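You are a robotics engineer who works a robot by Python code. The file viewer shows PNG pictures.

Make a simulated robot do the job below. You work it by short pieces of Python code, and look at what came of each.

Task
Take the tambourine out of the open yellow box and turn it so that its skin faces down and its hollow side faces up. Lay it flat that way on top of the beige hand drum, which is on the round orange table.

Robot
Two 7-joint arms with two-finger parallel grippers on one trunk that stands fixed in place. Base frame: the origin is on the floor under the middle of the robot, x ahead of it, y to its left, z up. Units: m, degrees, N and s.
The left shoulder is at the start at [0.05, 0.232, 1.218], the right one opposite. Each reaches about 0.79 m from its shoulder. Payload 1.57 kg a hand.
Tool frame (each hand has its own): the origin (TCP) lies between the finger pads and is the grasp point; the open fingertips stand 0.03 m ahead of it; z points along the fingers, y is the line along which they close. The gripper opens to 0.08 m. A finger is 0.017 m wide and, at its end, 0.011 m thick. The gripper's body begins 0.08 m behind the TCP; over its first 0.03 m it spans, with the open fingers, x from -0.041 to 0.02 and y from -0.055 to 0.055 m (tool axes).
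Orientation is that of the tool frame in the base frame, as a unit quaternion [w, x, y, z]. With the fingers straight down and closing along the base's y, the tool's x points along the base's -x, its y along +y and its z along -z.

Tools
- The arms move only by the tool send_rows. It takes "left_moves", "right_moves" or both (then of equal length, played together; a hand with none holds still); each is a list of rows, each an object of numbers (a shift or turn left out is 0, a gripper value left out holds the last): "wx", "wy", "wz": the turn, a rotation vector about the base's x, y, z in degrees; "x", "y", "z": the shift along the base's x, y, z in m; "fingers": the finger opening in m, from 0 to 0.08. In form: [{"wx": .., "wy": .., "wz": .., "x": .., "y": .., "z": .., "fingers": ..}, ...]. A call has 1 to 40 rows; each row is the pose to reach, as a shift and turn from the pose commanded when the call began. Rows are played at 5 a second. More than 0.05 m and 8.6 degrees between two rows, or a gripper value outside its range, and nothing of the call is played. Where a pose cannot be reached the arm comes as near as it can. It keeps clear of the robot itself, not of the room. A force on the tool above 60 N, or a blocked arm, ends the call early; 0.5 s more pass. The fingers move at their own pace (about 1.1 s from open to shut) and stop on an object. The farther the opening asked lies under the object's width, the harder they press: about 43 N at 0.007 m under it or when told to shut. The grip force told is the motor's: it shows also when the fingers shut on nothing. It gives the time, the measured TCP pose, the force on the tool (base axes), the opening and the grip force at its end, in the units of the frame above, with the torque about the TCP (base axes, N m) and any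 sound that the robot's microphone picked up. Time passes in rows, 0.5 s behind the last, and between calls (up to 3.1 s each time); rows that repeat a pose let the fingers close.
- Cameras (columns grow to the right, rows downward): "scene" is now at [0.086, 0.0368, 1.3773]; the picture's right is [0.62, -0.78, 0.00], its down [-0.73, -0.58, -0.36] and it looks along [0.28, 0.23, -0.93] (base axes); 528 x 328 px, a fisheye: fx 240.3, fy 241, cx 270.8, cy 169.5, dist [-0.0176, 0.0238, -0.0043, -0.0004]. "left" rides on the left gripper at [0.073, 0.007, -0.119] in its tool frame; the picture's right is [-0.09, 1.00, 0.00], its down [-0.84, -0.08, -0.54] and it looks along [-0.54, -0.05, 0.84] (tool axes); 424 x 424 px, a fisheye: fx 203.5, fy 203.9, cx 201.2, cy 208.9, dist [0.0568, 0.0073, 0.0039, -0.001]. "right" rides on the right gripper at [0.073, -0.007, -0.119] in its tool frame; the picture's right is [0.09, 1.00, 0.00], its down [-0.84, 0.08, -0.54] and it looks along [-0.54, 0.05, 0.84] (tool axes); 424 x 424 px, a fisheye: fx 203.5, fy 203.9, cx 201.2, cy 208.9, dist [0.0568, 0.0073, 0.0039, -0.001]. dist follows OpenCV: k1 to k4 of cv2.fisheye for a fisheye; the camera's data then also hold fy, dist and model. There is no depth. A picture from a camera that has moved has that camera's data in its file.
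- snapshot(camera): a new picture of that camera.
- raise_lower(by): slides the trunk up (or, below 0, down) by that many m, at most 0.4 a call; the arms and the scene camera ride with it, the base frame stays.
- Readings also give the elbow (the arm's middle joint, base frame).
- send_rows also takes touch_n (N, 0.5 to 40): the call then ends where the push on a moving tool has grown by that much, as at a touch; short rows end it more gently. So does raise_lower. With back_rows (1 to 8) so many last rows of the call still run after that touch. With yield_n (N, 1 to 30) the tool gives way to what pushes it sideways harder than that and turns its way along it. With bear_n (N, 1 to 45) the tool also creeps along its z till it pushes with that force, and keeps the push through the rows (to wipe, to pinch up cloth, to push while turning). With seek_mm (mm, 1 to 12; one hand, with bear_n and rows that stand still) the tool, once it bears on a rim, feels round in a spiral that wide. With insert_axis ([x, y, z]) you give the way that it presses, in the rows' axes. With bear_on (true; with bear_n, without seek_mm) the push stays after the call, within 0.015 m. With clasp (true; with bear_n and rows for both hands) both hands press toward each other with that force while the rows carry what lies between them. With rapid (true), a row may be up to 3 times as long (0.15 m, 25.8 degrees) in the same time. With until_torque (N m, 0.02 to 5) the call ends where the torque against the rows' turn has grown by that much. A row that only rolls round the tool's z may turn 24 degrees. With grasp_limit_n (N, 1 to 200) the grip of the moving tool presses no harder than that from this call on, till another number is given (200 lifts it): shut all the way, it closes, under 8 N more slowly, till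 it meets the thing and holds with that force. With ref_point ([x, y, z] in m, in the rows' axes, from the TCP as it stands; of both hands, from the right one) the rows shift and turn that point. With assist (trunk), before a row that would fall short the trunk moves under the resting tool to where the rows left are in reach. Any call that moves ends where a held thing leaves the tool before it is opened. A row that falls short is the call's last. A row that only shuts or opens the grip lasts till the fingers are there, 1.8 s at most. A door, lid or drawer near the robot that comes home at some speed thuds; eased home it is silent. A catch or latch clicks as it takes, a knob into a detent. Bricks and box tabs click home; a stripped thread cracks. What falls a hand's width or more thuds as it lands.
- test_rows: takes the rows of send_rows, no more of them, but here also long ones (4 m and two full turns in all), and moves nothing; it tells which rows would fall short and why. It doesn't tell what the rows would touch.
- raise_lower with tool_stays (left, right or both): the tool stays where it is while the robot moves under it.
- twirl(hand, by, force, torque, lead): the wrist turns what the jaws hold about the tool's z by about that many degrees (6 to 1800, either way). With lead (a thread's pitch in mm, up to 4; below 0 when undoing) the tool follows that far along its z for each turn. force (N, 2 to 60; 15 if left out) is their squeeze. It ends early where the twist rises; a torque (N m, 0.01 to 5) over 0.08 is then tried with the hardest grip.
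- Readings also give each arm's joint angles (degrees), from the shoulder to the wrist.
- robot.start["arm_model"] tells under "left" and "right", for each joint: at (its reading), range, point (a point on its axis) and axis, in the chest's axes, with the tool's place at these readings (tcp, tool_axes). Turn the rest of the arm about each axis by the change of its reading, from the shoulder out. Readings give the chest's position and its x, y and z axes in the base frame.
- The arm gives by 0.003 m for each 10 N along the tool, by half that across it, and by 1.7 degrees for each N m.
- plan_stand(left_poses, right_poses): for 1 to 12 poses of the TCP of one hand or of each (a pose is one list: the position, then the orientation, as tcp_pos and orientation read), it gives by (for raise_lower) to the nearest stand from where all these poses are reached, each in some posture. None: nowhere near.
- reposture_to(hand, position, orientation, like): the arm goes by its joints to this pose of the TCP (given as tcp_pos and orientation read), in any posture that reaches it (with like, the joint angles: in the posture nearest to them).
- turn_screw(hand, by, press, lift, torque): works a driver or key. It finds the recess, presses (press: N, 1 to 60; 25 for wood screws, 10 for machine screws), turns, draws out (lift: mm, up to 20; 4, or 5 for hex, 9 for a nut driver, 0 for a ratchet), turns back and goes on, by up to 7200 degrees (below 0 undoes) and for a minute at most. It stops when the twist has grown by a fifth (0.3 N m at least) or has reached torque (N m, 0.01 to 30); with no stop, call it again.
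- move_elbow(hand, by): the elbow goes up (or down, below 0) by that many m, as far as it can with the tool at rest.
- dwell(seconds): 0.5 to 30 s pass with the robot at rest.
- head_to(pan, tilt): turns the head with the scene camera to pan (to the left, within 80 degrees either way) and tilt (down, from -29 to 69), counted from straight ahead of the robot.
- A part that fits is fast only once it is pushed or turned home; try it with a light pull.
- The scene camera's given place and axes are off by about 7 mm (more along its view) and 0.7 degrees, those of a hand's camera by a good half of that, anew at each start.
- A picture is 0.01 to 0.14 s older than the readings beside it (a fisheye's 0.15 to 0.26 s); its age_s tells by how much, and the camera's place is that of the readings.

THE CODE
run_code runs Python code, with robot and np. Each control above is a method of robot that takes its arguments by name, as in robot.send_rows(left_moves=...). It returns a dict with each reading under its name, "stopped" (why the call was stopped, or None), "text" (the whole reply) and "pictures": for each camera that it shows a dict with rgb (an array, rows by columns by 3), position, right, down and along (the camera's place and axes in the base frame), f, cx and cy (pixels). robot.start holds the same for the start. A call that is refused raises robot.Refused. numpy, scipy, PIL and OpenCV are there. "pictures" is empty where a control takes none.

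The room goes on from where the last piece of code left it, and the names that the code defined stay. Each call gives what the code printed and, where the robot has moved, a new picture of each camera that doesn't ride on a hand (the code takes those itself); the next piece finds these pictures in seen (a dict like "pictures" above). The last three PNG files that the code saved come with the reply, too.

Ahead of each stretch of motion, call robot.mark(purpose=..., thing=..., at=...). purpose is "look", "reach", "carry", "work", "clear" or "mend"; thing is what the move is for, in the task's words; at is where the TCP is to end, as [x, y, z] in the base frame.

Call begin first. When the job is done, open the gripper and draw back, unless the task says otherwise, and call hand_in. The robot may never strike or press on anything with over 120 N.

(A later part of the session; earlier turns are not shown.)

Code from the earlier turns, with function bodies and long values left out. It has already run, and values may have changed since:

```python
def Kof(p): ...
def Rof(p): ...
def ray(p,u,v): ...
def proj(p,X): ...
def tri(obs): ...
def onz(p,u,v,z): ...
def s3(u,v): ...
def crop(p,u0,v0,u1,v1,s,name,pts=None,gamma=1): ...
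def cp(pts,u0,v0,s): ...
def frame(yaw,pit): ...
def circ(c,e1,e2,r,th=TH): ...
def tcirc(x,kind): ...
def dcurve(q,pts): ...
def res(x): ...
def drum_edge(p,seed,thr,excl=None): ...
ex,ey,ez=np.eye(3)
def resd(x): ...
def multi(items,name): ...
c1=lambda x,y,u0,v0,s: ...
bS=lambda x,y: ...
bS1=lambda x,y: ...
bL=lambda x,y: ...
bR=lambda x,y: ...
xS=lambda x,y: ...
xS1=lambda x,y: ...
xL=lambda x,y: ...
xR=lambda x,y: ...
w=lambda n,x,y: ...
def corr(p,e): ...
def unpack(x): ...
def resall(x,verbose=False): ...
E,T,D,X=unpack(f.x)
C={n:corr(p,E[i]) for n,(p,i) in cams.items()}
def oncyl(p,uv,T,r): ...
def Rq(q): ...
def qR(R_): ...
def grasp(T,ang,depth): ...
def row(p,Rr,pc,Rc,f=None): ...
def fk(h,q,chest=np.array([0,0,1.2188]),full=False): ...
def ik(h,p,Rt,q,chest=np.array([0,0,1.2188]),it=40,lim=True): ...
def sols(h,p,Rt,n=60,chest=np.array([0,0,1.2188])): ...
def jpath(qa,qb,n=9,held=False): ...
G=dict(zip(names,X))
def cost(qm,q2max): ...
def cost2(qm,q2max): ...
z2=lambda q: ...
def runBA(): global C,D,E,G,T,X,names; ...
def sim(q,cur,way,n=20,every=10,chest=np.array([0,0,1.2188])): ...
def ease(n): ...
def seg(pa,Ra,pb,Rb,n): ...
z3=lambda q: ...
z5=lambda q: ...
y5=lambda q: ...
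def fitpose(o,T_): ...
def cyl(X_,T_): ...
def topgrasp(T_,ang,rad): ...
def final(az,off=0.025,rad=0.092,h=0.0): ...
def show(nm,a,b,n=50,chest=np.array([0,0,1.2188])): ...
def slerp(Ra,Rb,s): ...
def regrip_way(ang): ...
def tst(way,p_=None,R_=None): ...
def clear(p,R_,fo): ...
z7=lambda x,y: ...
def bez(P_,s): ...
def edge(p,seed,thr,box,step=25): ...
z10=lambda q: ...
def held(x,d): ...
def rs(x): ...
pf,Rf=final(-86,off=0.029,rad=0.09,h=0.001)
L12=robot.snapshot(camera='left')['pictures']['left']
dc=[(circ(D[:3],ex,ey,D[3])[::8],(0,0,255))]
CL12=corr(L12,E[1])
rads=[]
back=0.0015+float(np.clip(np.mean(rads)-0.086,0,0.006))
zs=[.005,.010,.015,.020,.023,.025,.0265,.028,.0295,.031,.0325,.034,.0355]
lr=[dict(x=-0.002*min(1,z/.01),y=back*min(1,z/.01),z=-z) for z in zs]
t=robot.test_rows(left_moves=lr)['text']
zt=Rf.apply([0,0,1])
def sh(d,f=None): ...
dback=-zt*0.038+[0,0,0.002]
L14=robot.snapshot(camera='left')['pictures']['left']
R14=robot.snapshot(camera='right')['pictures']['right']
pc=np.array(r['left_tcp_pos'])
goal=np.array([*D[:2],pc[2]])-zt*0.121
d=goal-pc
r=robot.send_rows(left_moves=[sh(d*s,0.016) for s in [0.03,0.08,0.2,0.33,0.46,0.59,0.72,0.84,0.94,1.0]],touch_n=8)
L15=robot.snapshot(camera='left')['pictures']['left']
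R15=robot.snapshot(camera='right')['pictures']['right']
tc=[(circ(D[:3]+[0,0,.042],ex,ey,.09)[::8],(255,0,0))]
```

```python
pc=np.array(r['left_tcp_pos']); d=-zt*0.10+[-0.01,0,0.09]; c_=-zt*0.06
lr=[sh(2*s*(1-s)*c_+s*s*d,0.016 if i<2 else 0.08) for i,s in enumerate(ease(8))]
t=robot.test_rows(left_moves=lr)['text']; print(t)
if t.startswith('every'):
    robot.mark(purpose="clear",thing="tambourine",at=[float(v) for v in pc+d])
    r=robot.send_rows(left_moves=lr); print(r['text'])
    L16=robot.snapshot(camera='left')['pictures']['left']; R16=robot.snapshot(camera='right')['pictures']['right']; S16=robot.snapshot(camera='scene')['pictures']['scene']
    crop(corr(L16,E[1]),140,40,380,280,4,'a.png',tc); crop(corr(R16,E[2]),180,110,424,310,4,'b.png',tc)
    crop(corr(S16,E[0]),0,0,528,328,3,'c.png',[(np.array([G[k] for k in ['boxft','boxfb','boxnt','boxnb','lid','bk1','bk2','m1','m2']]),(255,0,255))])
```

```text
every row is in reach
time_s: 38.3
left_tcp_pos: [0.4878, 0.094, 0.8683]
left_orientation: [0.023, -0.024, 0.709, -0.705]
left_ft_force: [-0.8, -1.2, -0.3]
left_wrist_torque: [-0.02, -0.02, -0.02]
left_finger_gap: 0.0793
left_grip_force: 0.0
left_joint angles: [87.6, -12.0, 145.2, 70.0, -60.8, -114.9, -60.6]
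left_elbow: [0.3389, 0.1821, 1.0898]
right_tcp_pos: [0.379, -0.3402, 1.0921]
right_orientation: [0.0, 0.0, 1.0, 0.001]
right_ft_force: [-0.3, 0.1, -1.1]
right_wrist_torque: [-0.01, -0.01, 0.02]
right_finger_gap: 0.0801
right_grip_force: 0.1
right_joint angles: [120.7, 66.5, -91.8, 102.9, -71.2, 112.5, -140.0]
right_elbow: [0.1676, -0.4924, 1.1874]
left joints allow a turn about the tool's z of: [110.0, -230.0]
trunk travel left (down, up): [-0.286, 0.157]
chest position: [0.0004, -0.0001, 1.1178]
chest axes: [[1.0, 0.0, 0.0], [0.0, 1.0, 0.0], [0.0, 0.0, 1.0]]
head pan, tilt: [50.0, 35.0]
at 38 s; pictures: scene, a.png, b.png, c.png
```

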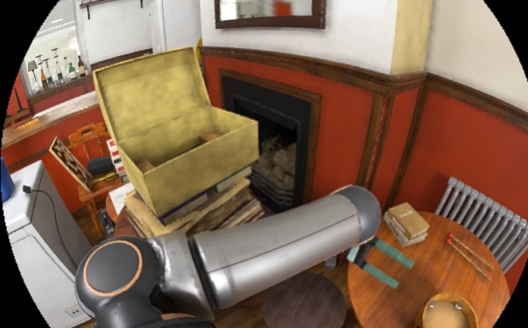

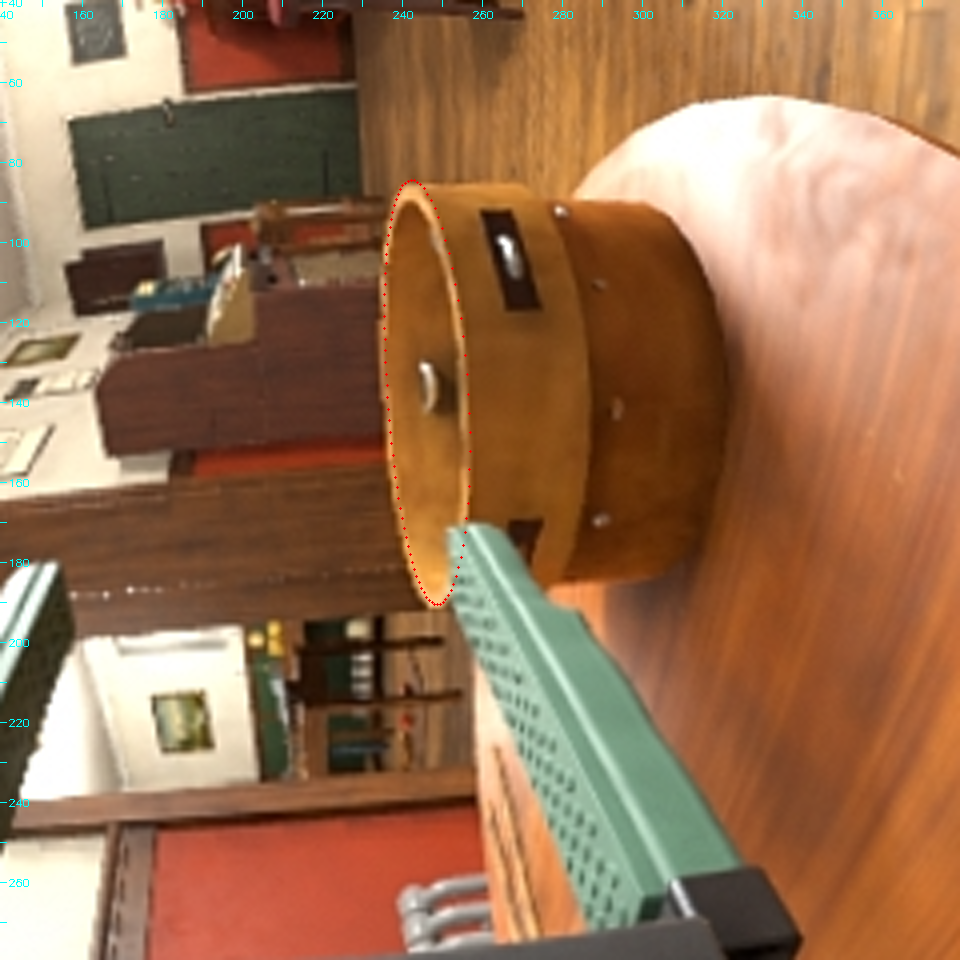

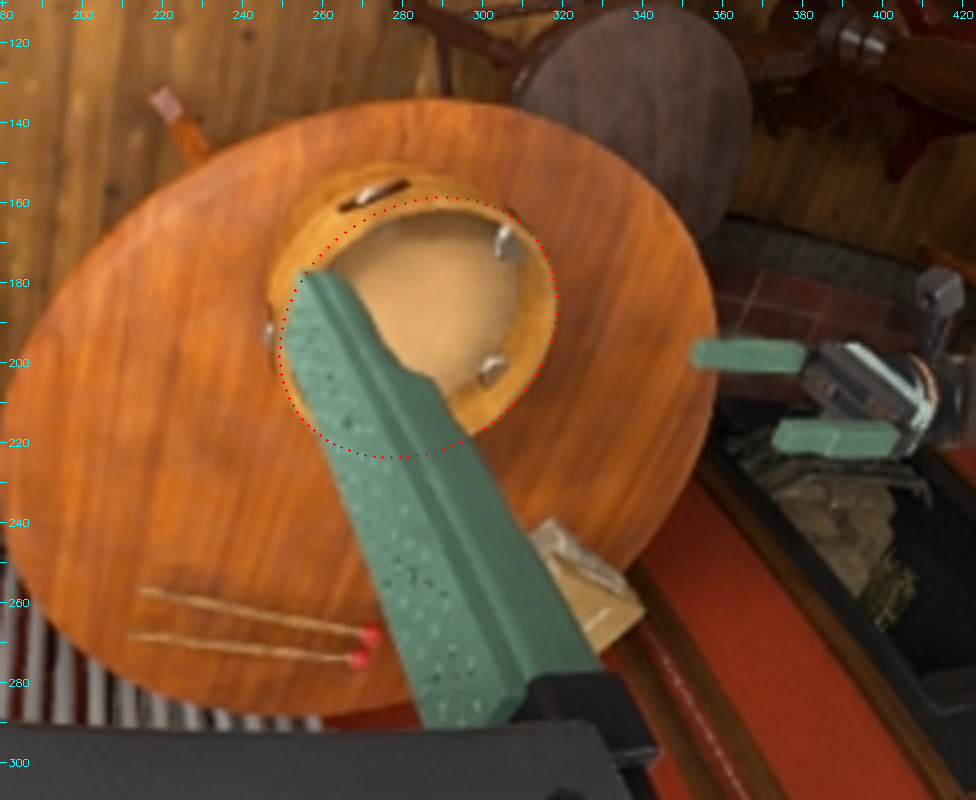

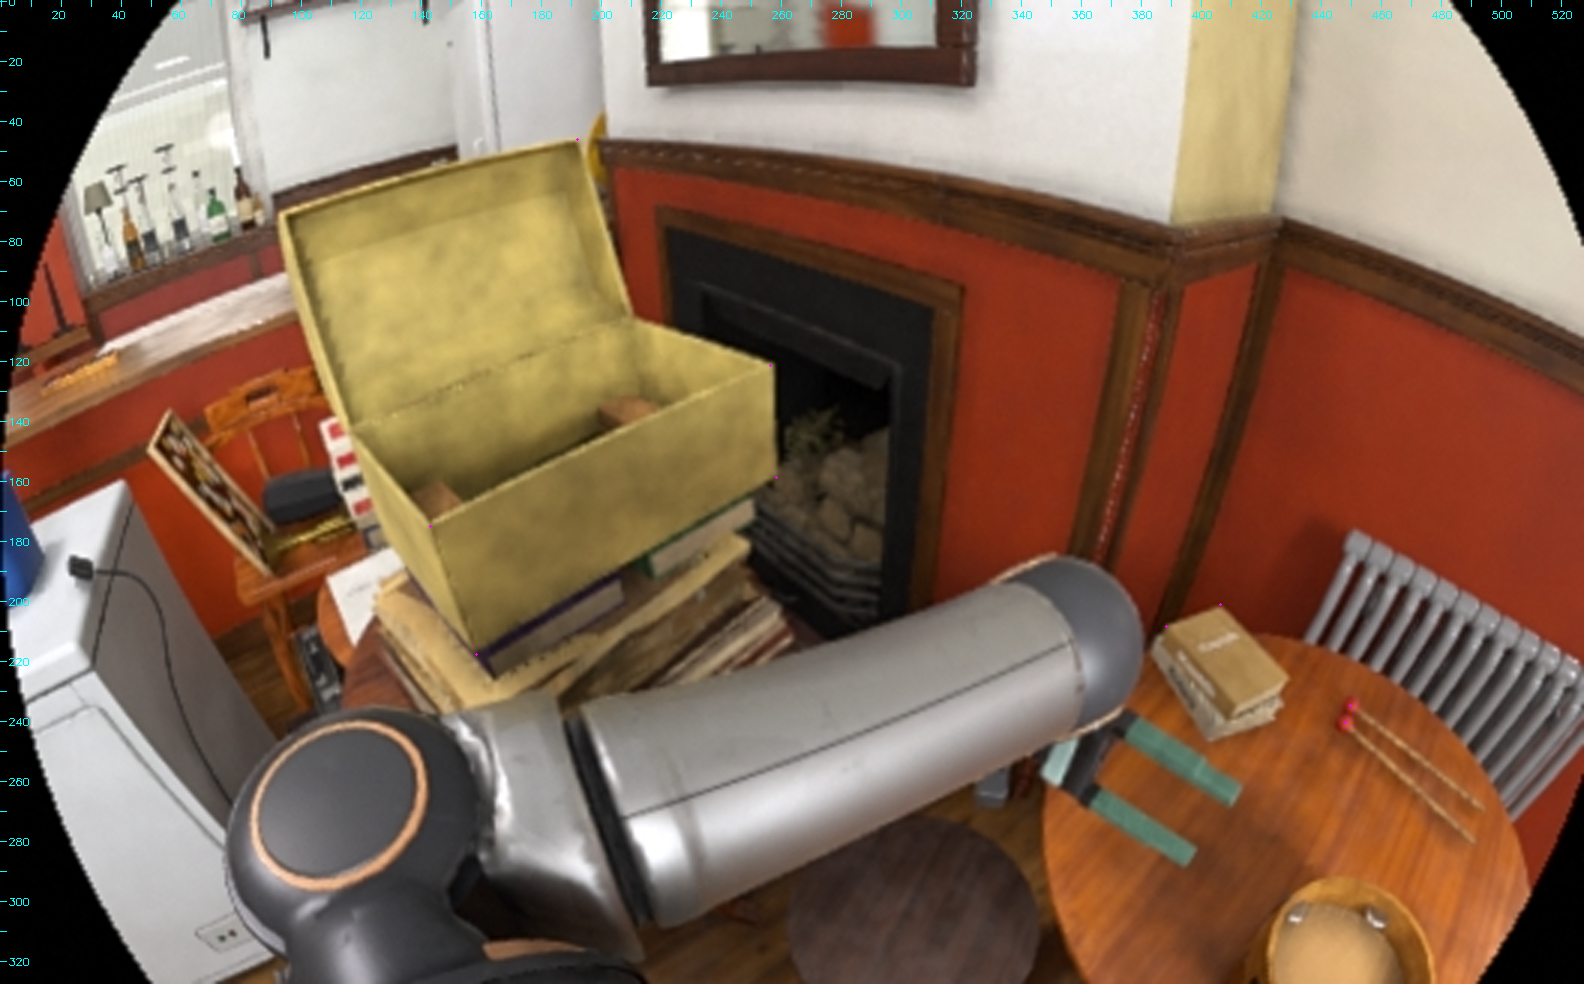

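Request:
hand_in()

```text
Handed in.
```

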